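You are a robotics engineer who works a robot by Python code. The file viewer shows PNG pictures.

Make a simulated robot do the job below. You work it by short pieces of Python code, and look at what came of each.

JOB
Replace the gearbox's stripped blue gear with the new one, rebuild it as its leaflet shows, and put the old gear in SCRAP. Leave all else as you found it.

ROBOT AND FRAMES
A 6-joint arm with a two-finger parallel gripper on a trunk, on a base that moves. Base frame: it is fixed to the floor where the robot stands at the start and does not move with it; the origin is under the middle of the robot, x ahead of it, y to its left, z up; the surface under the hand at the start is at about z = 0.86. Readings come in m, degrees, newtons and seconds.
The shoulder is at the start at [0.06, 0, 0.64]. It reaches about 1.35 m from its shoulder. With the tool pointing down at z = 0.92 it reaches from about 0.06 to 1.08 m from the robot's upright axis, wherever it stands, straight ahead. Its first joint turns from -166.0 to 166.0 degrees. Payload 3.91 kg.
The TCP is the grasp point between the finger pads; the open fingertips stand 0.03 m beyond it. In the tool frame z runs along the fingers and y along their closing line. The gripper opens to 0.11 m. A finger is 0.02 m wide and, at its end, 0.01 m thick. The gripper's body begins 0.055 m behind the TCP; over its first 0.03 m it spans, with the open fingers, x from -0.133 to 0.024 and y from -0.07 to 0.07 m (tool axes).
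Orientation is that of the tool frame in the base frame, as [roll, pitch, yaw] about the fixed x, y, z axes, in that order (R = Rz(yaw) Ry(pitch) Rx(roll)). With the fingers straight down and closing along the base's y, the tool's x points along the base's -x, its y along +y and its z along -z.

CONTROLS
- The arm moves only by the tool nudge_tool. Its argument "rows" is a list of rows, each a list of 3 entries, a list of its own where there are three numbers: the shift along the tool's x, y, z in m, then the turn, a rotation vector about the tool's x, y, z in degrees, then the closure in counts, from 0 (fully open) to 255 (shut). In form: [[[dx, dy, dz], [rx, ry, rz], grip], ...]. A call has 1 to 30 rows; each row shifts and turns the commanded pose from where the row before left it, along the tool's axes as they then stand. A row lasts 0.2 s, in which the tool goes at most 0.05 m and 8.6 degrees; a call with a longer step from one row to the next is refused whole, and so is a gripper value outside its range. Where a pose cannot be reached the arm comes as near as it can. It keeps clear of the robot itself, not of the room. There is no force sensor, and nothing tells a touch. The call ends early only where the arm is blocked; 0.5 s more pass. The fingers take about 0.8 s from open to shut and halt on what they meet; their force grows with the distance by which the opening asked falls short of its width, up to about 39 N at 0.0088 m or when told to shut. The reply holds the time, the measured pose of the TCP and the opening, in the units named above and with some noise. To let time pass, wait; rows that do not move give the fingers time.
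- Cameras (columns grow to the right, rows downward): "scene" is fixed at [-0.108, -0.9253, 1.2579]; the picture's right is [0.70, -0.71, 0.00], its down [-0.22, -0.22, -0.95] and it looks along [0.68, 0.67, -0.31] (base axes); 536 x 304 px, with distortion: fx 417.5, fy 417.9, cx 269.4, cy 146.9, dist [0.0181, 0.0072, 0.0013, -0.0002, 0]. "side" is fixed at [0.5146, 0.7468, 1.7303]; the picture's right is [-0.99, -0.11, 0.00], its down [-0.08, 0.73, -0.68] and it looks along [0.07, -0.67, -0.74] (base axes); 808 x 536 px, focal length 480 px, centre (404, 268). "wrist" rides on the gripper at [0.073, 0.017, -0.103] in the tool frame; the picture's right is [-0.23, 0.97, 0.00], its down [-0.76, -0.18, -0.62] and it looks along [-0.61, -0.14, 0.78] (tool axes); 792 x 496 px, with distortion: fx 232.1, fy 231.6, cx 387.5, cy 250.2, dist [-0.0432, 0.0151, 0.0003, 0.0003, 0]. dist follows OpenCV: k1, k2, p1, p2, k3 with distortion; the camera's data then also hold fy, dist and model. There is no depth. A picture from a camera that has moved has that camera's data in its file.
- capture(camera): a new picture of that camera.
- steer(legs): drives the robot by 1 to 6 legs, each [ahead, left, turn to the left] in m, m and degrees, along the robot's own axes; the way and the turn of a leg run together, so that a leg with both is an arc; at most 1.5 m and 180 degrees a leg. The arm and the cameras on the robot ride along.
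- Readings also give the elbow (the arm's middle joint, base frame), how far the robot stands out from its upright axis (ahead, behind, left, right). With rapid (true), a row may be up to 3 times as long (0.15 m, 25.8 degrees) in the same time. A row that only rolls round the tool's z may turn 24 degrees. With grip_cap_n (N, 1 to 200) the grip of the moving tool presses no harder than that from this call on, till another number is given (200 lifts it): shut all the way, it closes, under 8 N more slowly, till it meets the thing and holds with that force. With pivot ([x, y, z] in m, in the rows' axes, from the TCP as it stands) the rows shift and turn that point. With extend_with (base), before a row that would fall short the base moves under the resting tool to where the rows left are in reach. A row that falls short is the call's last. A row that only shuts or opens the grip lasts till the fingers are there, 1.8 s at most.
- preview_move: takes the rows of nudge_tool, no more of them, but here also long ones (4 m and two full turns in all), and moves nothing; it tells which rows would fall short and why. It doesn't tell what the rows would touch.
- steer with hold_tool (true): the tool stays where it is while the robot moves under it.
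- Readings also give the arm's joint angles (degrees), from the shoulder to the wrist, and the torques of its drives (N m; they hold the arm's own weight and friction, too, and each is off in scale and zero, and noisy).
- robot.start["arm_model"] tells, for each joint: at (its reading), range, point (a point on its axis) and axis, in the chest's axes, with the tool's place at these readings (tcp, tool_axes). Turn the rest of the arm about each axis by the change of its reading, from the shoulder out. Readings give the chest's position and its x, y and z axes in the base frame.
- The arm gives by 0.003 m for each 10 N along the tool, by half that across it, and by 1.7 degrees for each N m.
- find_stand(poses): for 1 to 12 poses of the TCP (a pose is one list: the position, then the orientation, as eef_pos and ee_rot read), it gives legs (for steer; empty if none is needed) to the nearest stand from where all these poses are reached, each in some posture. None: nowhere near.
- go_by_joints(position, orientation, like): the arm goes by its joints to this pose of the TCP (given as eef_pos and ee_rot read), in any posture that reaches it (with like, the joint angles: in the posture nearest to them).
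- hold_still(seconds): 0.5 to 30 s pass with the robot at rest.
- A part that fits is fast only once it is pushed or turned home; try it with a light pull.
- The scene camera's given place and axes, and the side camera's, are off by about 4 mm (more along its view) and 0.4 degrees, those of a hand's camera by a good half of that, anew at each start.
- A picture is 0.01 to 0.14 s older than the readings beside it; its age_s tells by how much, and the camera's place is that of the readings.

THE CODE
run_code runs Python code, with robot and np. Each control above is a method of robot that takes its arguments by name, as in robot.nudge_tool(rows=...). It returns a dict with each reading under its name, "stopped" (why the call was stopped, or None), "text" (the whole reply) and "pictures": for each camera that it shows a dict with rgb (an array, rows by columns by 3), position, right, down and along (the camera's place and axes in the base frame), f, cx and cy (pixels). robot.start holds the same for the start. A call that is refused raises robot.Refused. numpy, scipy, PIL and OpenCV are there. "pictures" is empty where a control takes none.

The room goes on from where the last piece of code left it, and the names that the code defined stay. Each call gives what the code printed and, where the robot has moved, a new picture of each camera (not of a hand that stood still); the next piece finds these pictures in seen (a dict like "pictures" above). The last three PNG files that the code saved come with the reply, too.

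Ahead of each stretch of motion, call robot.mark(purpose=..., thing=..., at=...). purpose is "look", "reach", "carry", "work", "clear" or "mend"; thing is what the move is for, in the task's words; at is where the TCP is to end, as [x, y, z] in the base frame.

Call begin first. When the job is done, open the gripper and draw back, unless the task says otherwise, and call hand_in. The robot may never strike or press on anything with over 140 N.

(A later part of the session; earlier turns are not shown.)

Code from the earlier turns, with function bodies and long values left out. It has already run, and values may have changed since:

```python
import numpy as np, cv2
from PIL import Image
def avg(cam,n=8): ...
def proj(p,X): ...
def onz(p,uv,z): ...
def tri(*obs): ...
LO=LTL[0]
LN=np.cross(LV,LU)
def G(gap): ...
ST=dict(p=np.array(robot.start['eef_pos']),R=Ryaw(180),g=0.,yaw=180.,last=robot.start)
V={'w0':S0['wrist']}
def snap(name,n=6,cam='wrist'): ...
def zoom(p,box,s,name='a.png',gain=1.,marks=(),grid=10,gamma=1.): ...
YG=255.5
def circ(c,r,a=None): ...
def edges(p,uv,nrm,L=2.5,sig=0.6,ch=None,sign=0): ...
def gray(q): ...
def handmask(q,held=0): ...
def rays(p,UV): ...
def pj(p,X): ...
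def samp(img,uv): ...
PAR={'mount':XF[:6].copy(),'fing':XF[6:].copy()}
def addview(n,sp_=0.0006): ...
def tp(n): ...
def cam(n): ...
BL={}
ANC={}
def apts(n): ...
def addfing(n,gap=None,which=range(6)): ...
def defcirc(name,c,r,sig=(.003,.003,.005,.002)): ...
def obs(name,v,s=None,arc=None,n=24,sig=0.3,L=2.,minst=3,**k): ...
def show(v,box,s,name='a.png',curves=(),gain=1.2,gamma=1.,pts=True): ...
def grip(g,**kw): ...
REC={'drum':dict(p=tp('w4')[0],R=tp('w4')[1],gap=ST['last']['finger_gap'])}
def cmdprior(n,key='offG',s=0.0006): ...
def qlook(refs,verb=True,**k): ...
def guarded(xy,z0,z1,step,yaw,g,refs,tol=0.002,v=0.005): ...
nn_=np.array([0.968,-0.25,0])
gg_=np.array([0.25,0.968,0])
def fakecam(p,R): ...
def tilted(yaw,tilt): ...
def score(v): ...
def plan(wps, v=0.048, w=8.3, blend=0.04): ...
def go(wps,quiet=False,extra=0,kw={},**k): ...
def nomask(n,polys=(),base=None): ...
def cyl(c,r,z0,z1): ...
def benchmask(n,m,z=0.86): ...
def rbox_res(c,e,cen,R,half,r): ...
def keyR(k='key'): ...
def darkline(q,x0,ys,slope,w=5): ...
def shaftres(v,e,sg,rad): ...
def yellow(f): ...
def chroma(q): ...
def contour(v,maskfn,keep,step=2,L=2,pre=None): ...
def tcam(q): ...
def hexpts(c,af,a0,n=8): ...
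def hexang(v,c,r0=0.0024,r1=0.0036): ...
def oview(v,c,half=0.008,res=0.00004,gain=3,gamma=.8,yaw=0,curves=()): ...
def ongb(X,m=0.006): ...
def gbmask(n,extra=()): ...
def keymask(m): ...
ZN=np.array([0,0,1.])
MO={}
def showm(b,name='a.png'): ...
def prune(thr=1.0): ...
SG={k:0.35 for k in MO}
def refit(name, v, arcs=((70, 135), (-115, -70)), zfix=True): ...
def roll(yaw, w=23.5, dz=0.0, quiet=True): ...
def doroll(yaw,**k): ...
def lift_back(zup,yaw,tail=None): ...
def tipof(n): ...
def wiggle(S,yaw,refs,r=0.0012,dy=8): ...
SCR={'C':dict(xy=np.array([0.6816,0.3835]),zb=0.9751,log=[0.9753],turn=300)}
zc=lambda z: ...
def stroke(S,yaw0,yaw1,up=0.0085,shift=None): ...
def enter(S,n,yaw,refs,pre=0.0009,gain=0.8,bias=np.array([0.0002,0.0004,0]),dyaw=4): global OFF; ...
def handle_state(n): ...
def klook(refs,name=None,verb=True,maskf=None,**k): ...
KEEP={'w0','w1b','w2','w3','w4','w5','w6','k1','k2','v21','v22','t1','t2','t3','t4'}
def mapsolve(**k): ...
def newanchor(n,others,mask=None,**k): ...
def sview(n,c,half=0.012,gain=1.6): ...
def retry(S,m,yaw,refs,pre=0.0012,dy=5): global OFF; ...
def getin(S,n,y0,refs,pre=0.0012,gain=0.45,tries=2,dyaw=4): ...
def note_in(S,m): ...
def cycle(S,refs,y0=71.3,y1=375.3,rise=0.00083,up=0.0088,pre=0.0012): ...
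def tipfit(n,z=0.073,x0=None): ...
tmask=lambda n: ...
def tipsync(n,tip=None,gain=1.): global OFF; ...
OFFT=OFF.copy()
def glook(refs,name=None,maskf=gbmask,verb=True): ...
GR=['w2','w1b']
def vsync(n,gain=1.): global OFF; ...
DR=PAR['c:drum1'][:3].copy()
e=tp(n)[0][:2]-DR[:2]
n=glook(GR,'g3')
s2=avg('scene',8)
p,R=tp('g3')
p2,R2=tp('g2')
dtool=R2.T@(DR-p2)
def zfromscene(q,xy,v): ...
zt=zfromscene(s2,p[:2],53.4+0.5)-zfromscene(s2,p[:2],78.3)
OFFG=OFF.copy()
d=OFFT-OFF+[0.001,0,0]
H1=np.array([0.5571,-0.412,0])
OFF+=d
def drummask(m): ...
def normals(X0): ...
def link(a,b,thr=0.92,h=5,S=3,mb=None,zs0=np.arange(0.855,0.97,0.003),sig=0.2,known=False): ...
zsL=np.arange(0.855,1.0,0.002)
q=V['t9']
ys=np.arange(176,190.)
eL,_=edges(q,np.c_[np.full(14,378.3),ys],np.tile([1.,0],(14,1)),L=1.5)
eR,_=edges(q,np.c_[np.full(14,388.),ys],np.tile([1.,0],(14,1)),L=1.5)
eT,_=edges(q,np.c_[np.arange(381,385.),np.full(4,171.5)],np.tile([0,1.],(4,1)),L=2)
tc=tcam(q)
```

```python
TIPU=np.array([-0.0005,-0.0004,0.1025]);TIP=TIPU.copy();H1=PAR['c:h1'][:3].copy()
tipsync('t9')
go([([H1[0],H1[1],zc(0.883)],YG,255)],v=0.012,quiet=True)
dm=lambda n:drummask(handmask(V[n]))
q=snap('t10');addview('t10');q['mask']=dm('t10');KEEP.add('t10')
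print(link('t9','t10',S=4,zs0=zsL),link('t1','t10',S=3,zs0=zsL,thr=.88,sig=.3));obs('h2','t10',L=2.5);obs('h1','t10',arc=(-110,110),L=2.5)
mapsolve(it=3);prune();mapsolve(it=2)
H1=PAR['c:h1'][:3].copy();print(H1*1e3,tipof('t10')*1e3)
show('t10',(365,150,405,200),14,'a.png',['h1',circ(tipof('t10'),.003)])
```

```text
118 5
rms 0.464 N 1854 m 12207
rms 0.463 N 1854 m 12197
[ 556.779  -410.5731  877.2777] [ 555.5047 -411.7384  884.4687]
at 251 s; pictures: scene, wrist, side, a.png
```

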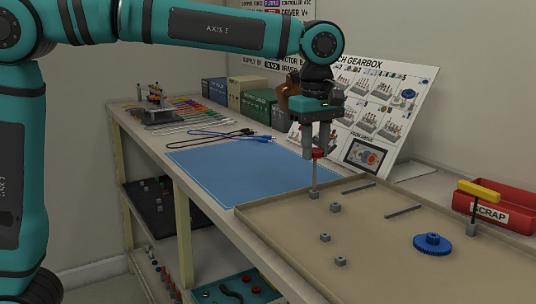

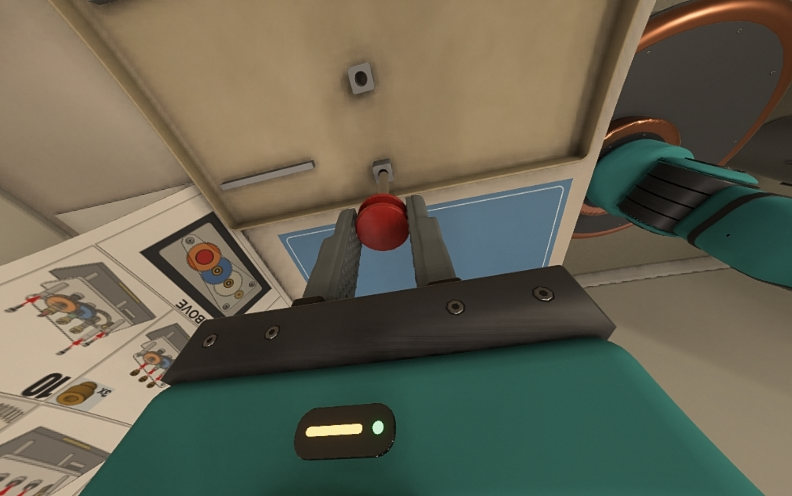

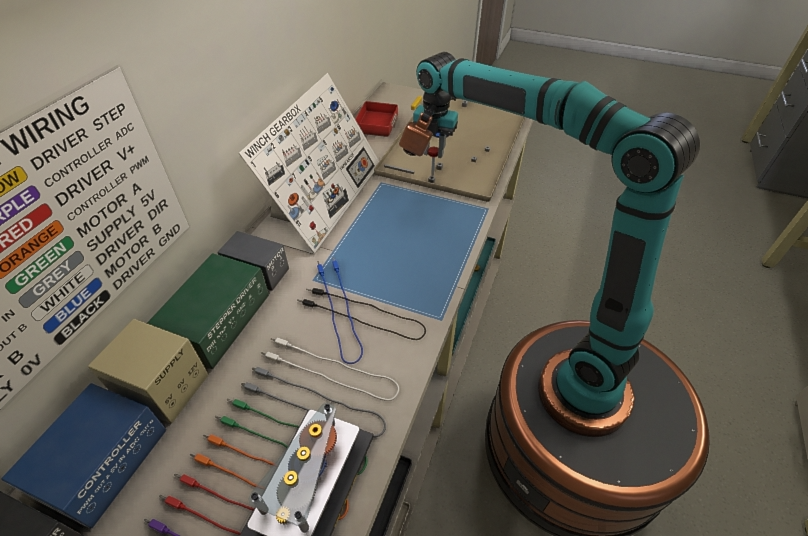

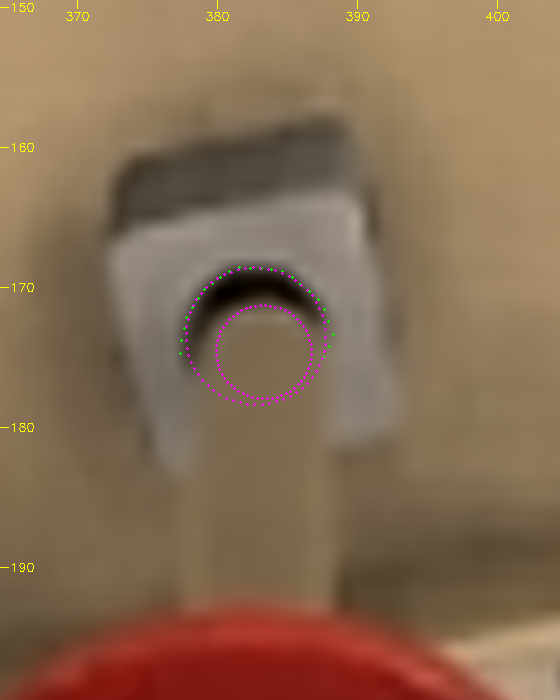

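```python
tipsync('t10',gain=.8)
go([([H1[0],H1[1],zc(0.880)],YG,255,0.002),([H1[0],H1[1],zc(0.872)],YG,255,0.003)],quiet=True,blend=0.0005);n=klook(['t9'],maskf=dm)
if tipof(n)[2]<0.874:
    go([([H1[0],H1[1],zc(0.8612)],YG,255,0.004)],quiet=True);n=klook(['t9'],'t11',maskf=dm)
c9=cam('t9');c1=cam('t1')
RA=[tri((c9,(322,152.2)),(c1,(356.3,234.5))),]
print(RA,[onz(c9,u,0.867) for u in((321.7,152.3),(238,173))],[onz(c1,u,0.867) for u in((318.7,132.5),(234.5,155))])
```

```text
v80 [106] tip [ 556.3 -410.9  871.4] miss [-0.5 -0.3 -0.6] corr [-0.3  0.1  0.5] rot [0.01 0.1  0.12] yaw 255.5 tq [-28.53, -0.12, -0.06, 0.32] gap 0.0307
t11 [91] tip [ 556.6 -411.2  861.4] miss [-0.2 -0.6  0.2] corr [-0.  -0.5  0.9] rot [0.01 0.12 0.12] yaw 255.5 tq [-27.45, 0.14, -0.24, 0.3] gap 0.0307
[(array([ 0.6122, -0.4455,  0.8684]), [0.0002, 0.0002])] [array([ 0.6132, -0.4454,  0.867 ]), array([ 0.7072, -0.4711,  0.867 ])] [array([ 0.5788, -0.5706,  0.867 ]), array([ 0.6739, -0.5964,  0.867 ])]
at 254 s; pictures: scene, wrist, side
```

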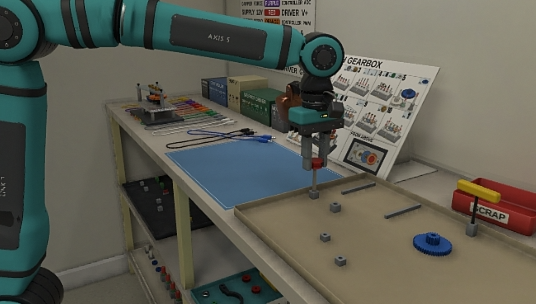

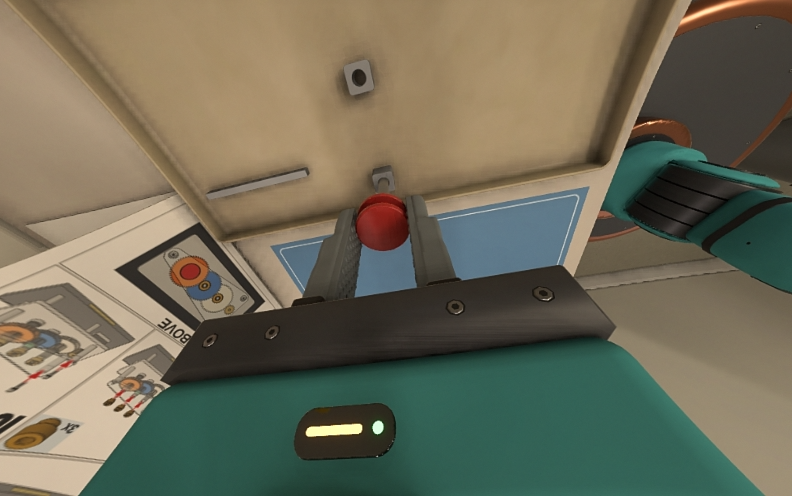

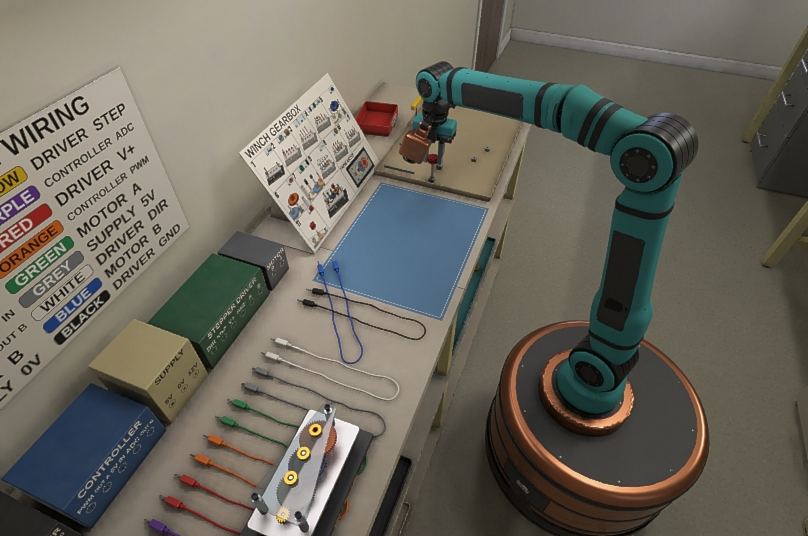

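```python
REC['unit_holder']='t11';OFFT1=OFF.copy()
robot.mark(purpose='clear',thing='red drum with its shaft',at=[0.557,-0.41,1.04])
grip(G(0.06))
PC=SCR['C']['xy']+[0,0.0002];PA=PAR['c:sA1'][:2];PB=PAR['c:sB1'][:2];PC=PAR['c:sC1'][:2]
ug=(PA+PB)/2-PC;LP=np.linalg.norm(ug);ug/=LP;un=np.array([ug[1],-ug[0]]);YP=180+np.degrees(np.arctan2(ug[1],ug[0]));print(PC,LP,YP)
def GB(u,v,z): return np.r_[PC+u*ug+v*un,z]
PG=GB(0.087,0,0)
robot.mark(purpose='reach',thing='top plate',at=[PG[0],PG[1],0.994])
P0=ST['p']-OFF;d=OFFG-OFF
go([([P0[0],P0[1],1.04],YG,G(0.06),0.03),(PG+d+[-0.02,-0.08,1.075],YP,G(0.095)),(PG+d+[0,0,1.04],YP,G(0.095),0.02)],blend=0.035,quiet=True)
OFF=OFFG.copy();ST['want']=ST['p']-OFF
n=glook(['w2','w1b','k5'],'g4')
gr=[np.array([GB(u,v,0.973) for u in np.arange(-0.02,0.19,0.002)]) for v in(-.04,-.02,0,.02,.04)]+[np.array([GB(u,v,0.973) for v in np.arange(-0.05,0.05,0.002)]) for u in(0,.05,.1,.15)]
ims=[oview(v,GB(.082,0,.973),half=0.1,res=0.0002,gain=1.4,gamma=1,yaw=YP-180,curves=gr)[:,220:780] for v in('g4','k5','g3')]
Image.fromarray(np.hstack(ims)).save('a.png')
s2=avg('scene',6);zoom(s2,(290,135,345,205),12,'c.png',gain=1.4)
```

```text
grip 116.0 gap 0.0594 t 254.7 [0.5561, -0.4115, 0.9636] [1.4, -27.8, -0.79, -28.71, -0.02, -0.03, 0.33]
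[0.6814 0.384 ] 0.1639116236637239 255.87248257784714
g4 [72, 42, 60] tcp [ 703.1  467.2 1041.2] miss [ 0.4 -1.2  1.2] corr [-0.5 -0.9  0.3] rot [-0.23  0.21  0.05] yaw 255.9 tq [-27.42, -0.01, -0.39, 0.21] gap 0.0948
at 261 s; pictures: scene, wrist, side, a.png, c.png
```

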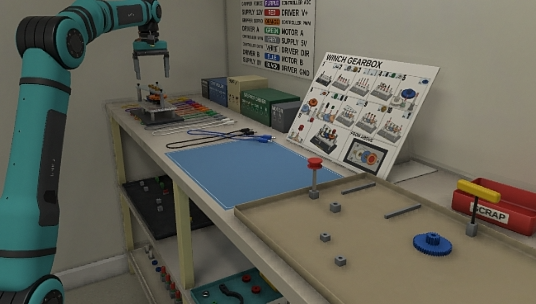

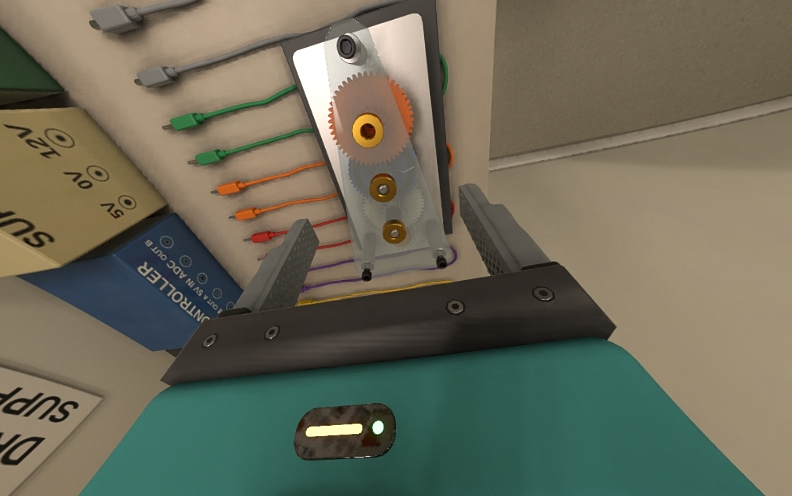

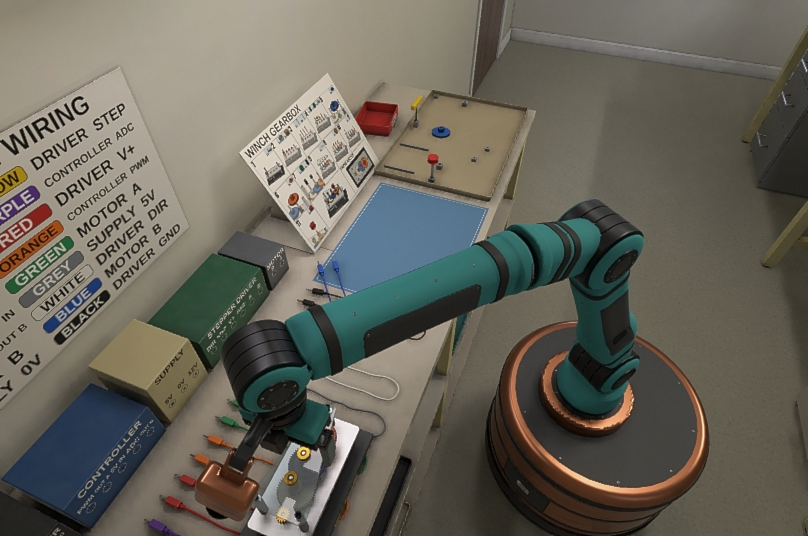

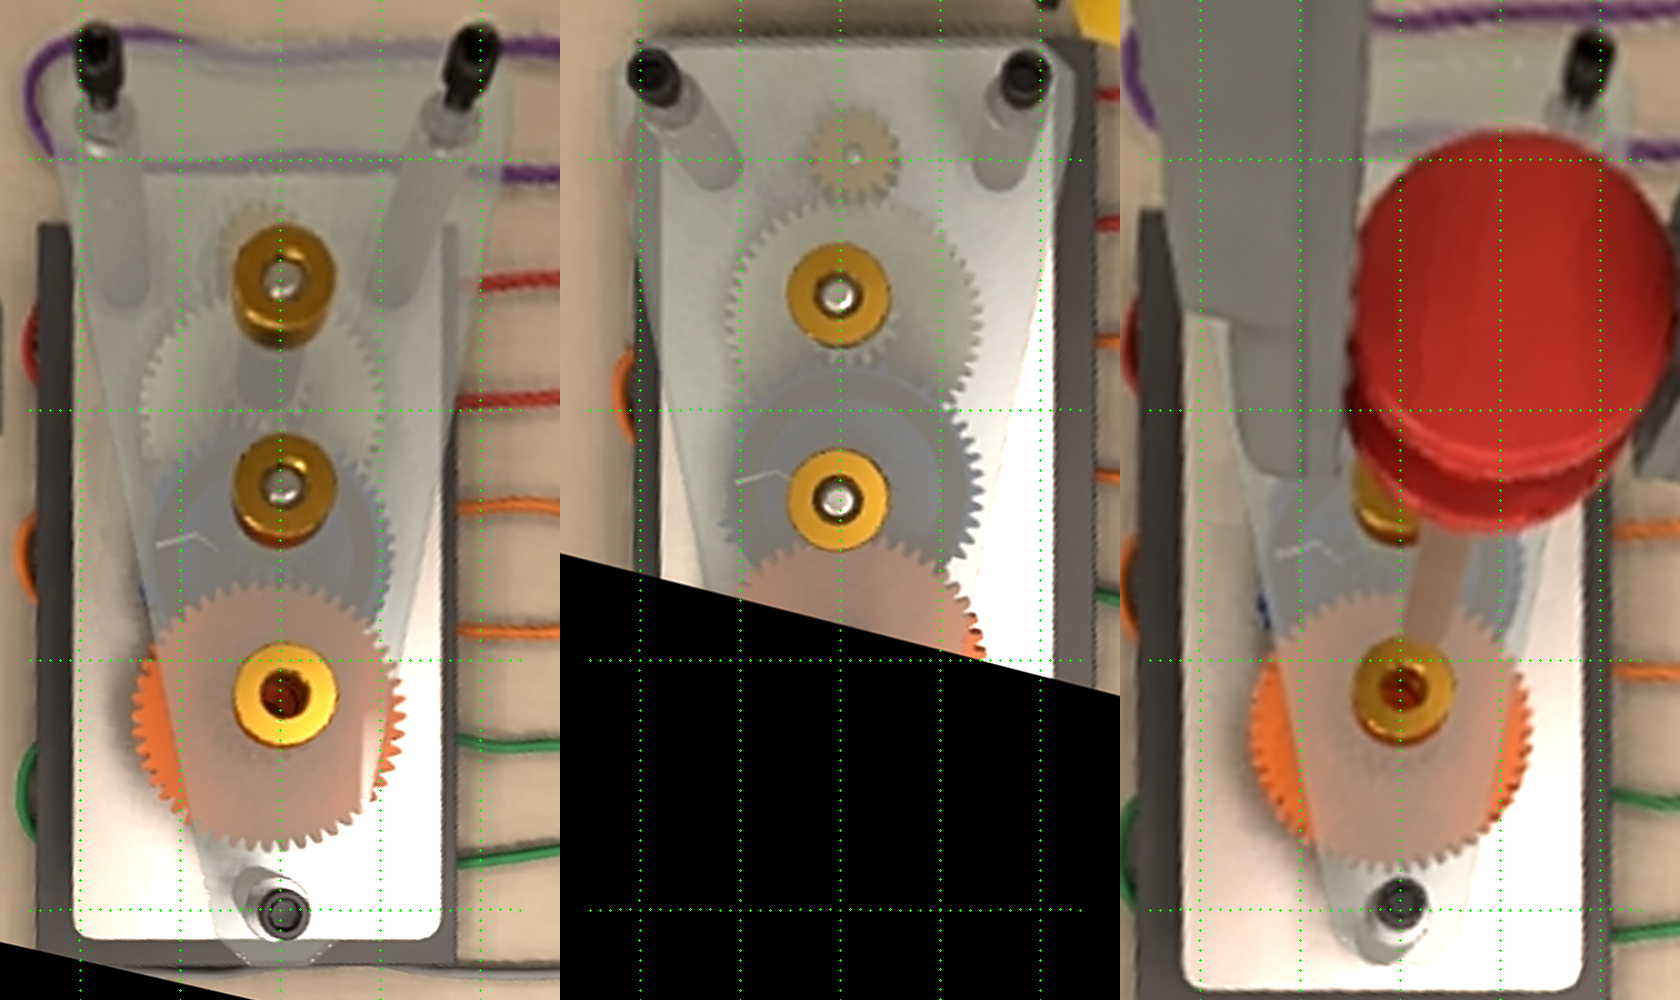

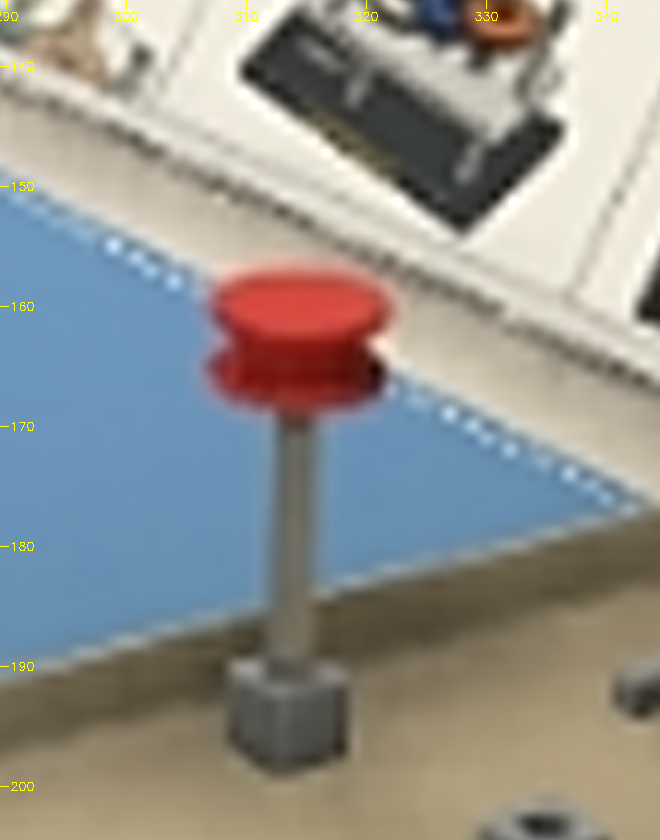

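```python
newanchor('g4',['w2','k5','w1b','g1'],sig=.25,S=2);link('w2','g4',S=2);link('k5','g4',S=2);link('w2','g1',S=2);mapsolve(it=3);prune()
GR=['g4','w2'];vsync('g4',.85)
go([([PG[0],PG[1],1.005],YP,G(0.085),0.014),([PG[0],PG[1],0.994],YP,G(0.078),0.006)],quiet=True);n=glook(GR)
if np.linalg.norm((tp(n)[0]-ST['want'])[:2])>0.0006:
    vsync(n,.8);go([([PG[0],PG[1],0.994],YP,G(0.074))],quiet=True);n=glook(GR)
grip(255);glook(GR,'g5');REC['plate']='g5'
robot.mark(purpose='carry',thing='top plate with its bushings and screws (to the rails)',at=[0.644,-0.516,0.895])
go([([PG[0],PG[1],1.002],YP,255,0.002)],quiet=True);glook(GR,'g6')
Image.fromarray(np.hstack([show(k,(300,10,480,300),4,None) for k in('g5','g6')])).save('a.png')
s2=avg('scene',8);zoom(s2,(130,65,175,120),18,'c.png',gain=1.7)
```

```text
g4 125 [88, 59, 50, 93]
rms 0.472 N 1985 m 13666
v83 [78, 52] tcp [703.1 468.6 993.9] miss [ 0.4  0.2 -0.1] corr [-1.3 -1.1 -0.2] rot [-0.26  0.2  -0.03] yaw 255.9 tq [-28.45, 0.02, -0.28, 0.22] gap 0.0785
grip 255 gap 0.0674 t 263.9 [0.7037, 0.468, 0.9944] [1.84, -41.24, -0.49, -29.18, -0.04, -0.12, 0.29]
g5 [77, 52] tcp [702.6 468.  994.1] miss [-0.  -0.4  0.1] corr [-1.6 -0.8  0. ] rot [-0.25  0.14 -0.04] yaw 255.9 tq [-29.18, -0.04, -0.12, 0.29] gap 0.0674
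g6 [83, 52] tcp [ 702.4  468.7 1001. ] miss [-0.3  0.3 -1. ] corr [-0.7  0.2 -0.1] rot [-0.33  0.21 -0.04] yaw 255.9 tq [-29.12, -0.04, -0.41, 0.2] gap 0.0674
at 265 s; pictures: scene, wrist, side, a.png, c.png
```

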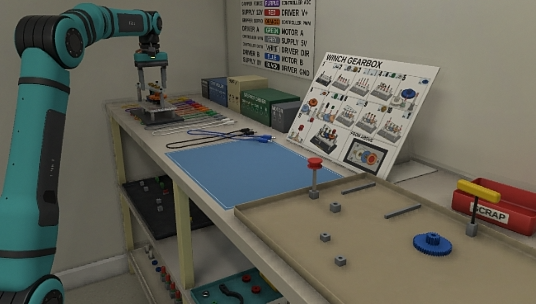

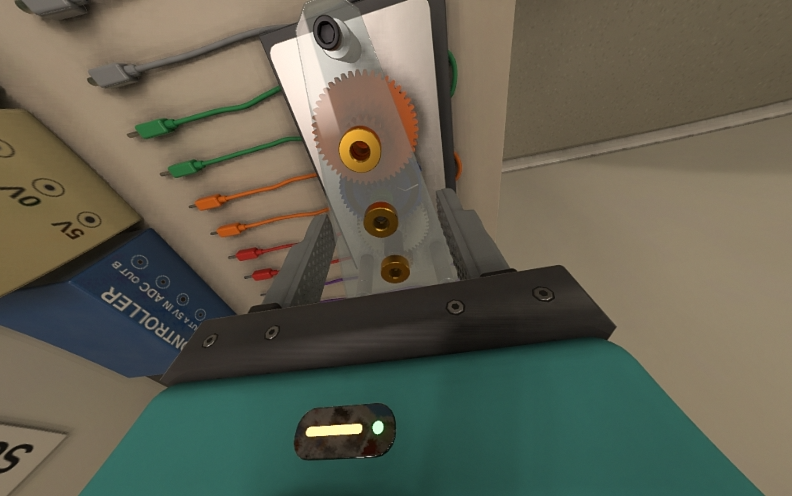

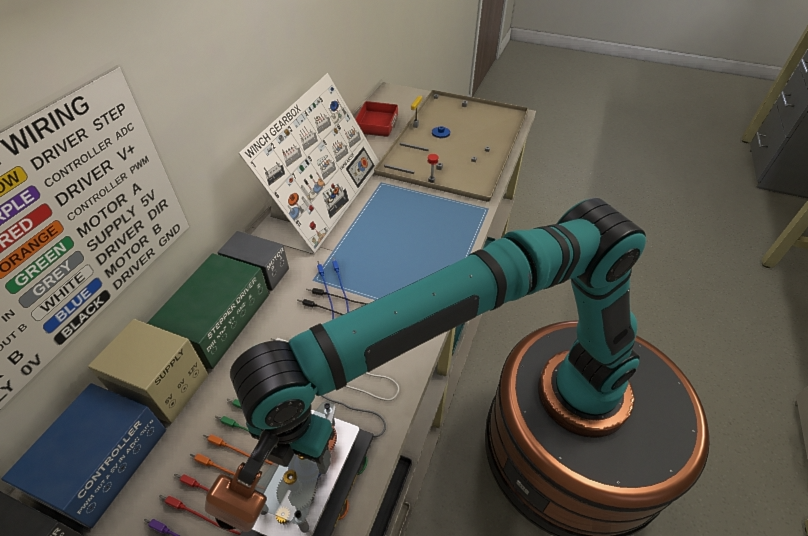

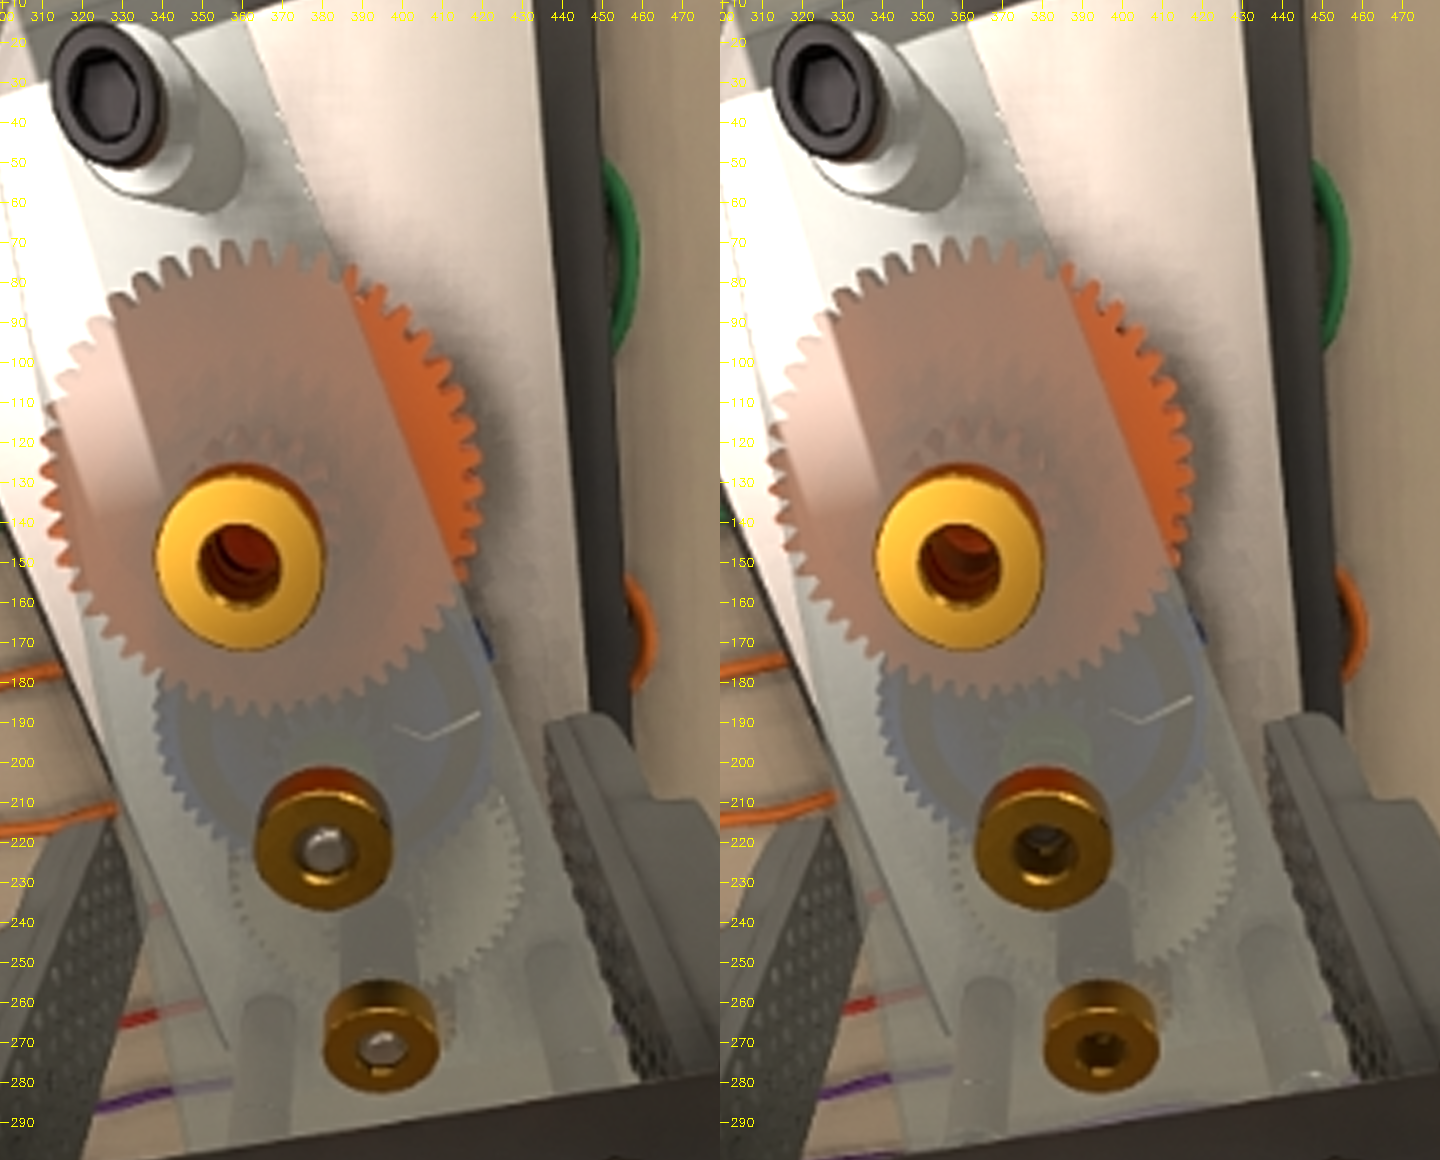

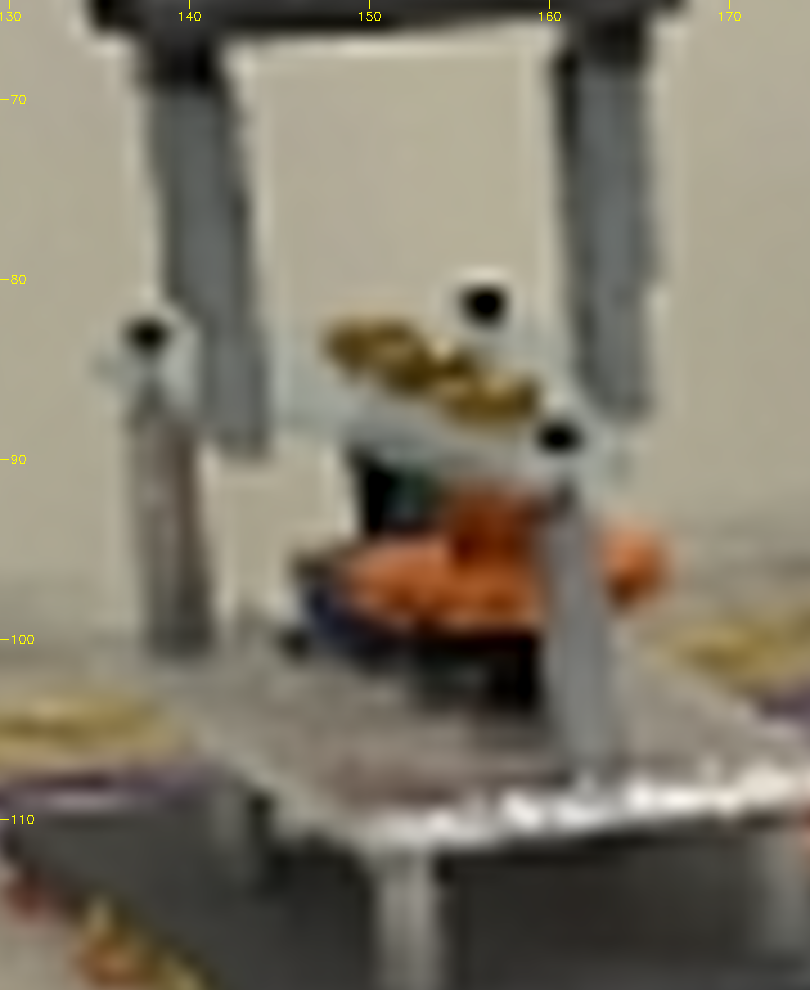

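```python
go([([PG[0],PG[1],1.014],YP,255,0.004),([PG[0],PG[1],1.04],YP,255,0.012)],quiet=True);glook(GR,'g7')
show('g7',(300,10,480,300),4,'a.png')
s2=avg('scene',8);zoom(s2,(130,60,175,120),16,'c.png',gain=1.7)
```

```text
g7 [108, 72] tcp [ 702.6  467.4 1039.7] miss [-0.1 -1.  -0.3] corr [-0.5 -0.1  0.4] rot [-0.3   0.23  0.  ] yaw 255.9 tq [-28.89, 0.03, -0.43, 0.34] gap 0.0674
at 267 s; pictures: scene, wrist, side, a.png, c.png
```

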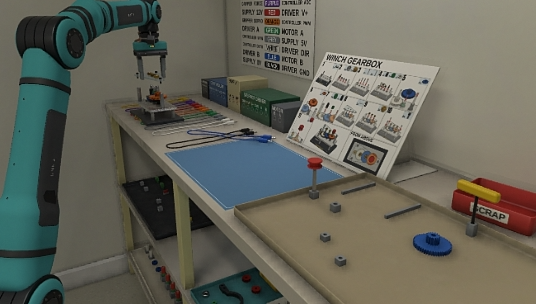

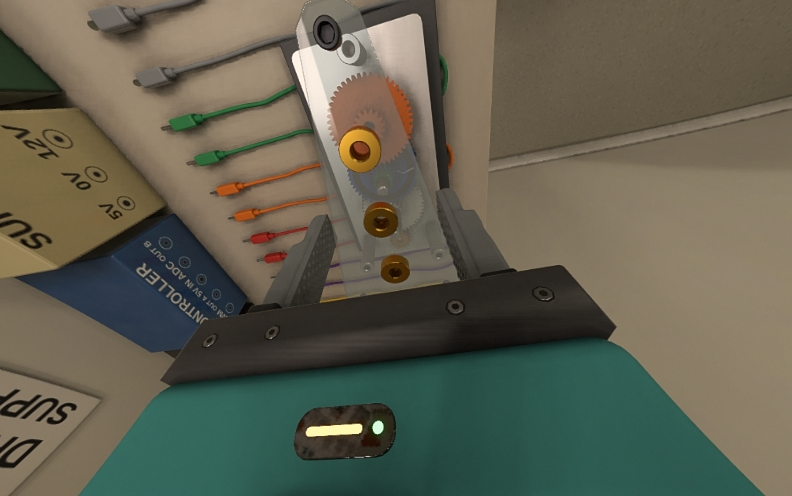

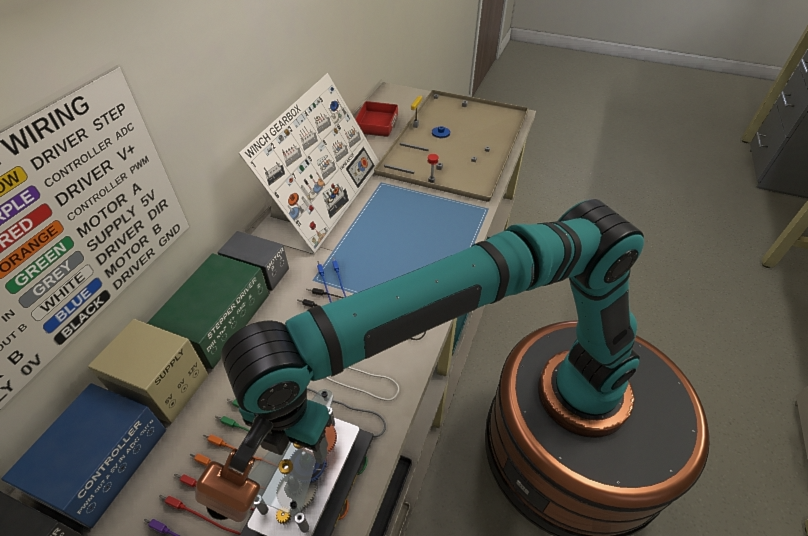

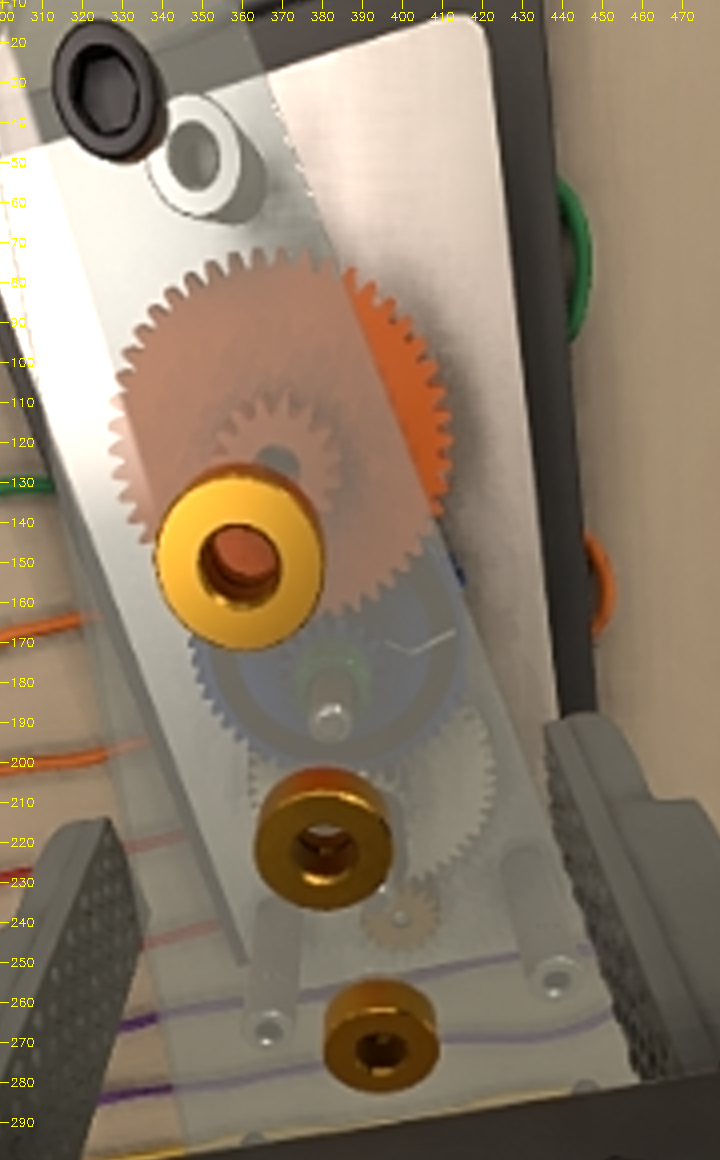

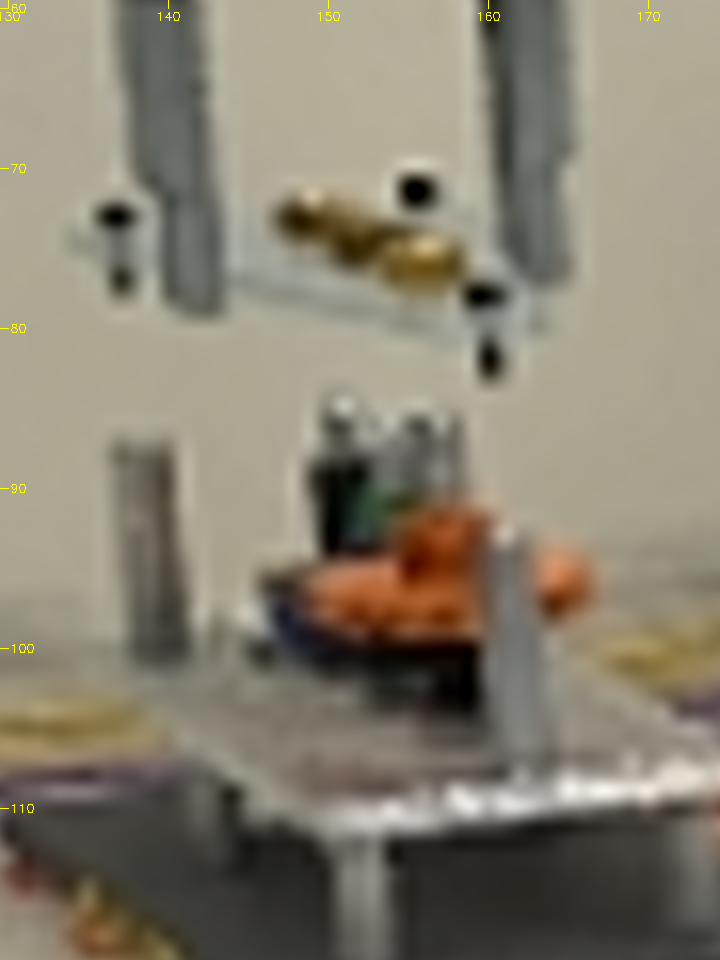

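```python
OFFG=OFF.copy();RL=np.array([0.6443,-0.5159,0]);YR=254.8
d=(OFFT1+OFFT)/2-OFF+[0.0005,0,0]
go([(PG+[-0.005,-0.03,1.06],YP,255,0.025),(RL+d+[0.005,0.04,1.03],YR,255,0.042),(RL+d+[0,0,0.985],YR,255,0.025),(RL+d+[0,0,0.925],YR,255,0.018)],blend=0.04,quiet=True)
OFF+=d;ST['want']=ST['p']-OFF
def platemask(n):
    m=handmask(V[n]);cv2.fillConvexPoly(m,np.array([[290,0],[370,0],[470,290],[335,305]]),0);return m
n=glook(['t9','t4','t8'],'t12',maskf=platemask)
rails=[np.linspace([0.6122,-0.4455,.868],[0.7065,-0.471,.868],20),np.linspace([0.579,-0.5706,.868],[0.674,-0.5964,.868],20)]
show(n,(150,0,600,320),3,'a.png',rails)
```

```text
t12 [5, 0, 0] tcp [ 643.7 -515.2  925.8] miss [-0.6  0.7  0.8] corr [-0.4 -0.5 -0.3] rot [-0.16  0.14  0.24] yaw 254.8 tq [-29.4, 0.18, -0.02, 0.21] gap 0.0674
at 274 s; pictures: scene, wrist, side, a.png
```

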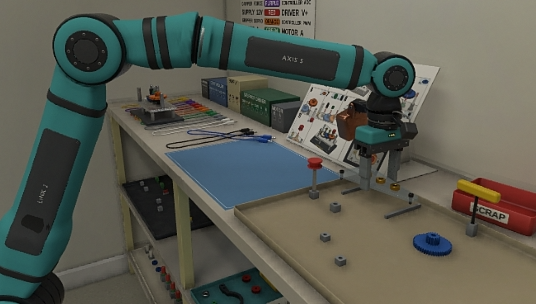

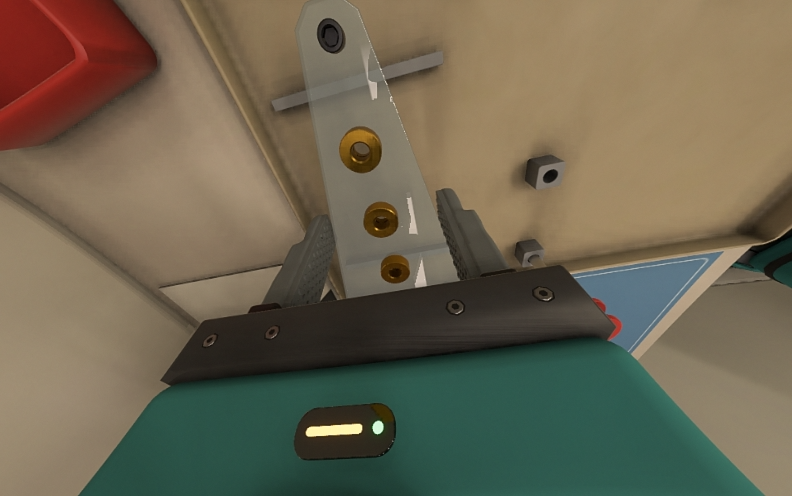

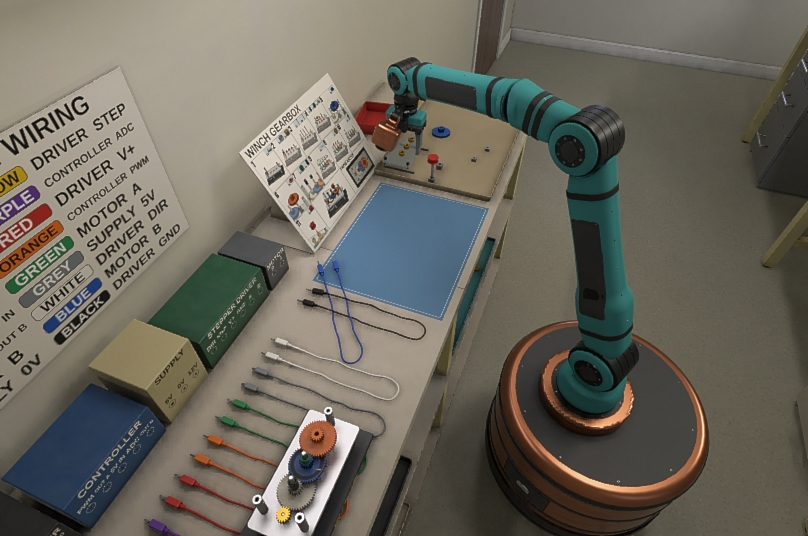

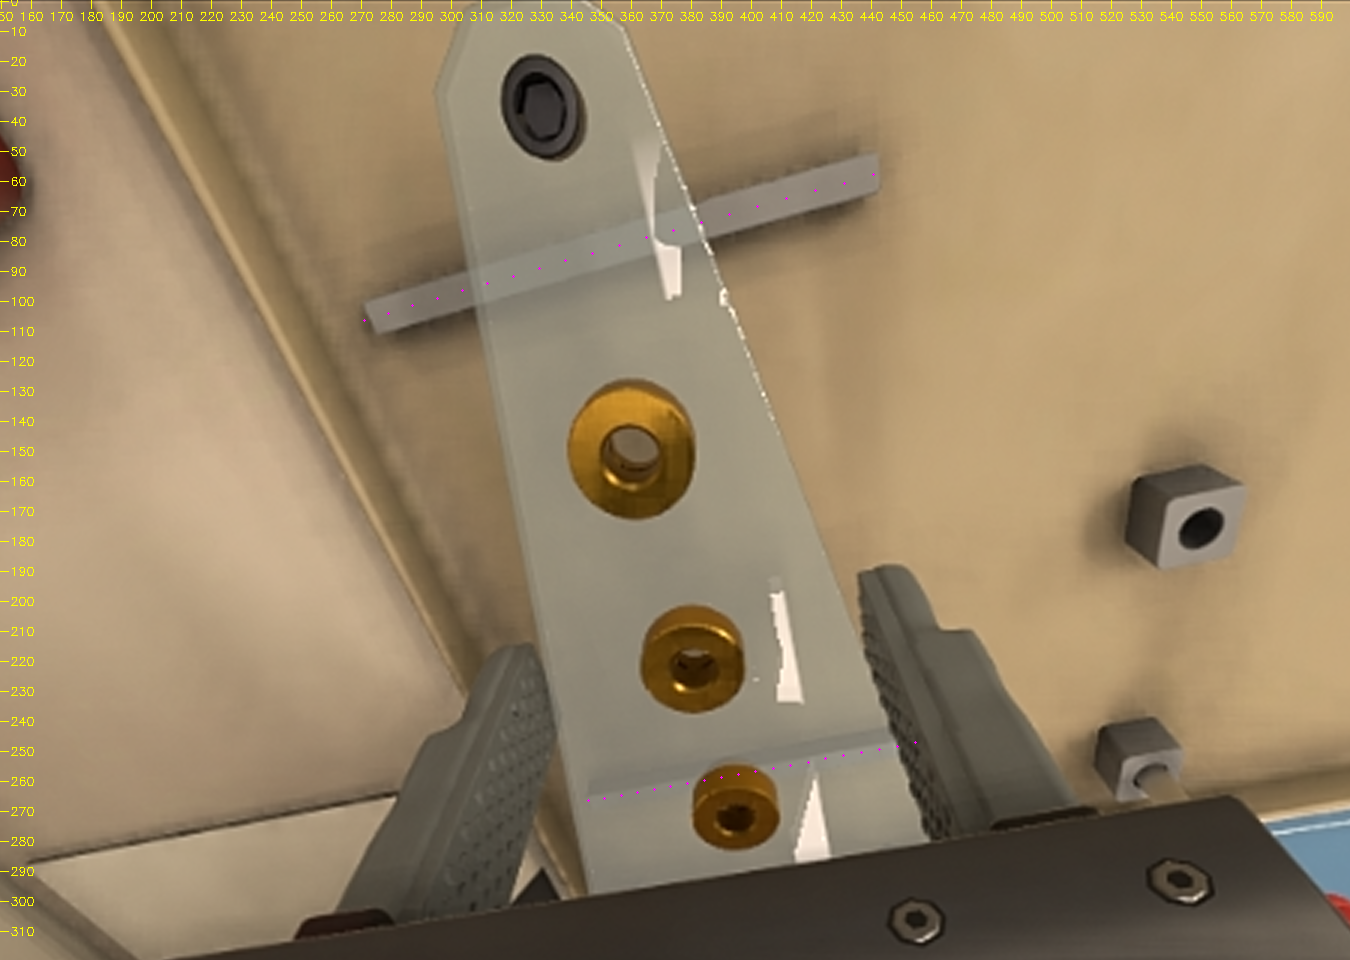

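```python
vsync('t12',.8)
go([([RL[0],RL[1],0.902],YR,255,0.008),([RL[0],RL[1],0.8955],YR,255,0.002)]);q=snap('t13');addview('t13')
print(tp('t13')[0])
Image.fromarray(np.hstack([show(k,(280,0,480,300),4,None) for k in('t12','t13')])).save('a.png')
s2=avg('scene',8);zoom(s2,(330,165,430,230),12,'c.png',gain=1.5)
```

```text
n 7 t 275.7 pos [ 645.  -516.2  897.7] miss [ 0.7 -0.3  2.2] rot [-0.2   0.18  0.04] gap 0.0674 j7 -116.4 tq [2.02, -38.92, -0.74, -27.54, -0.25, 0.08, 0.39]
[ 0.645  -0.5162  0.8977]
at 276 s; pictures: scene, wrist, side, a.png, c.png
```

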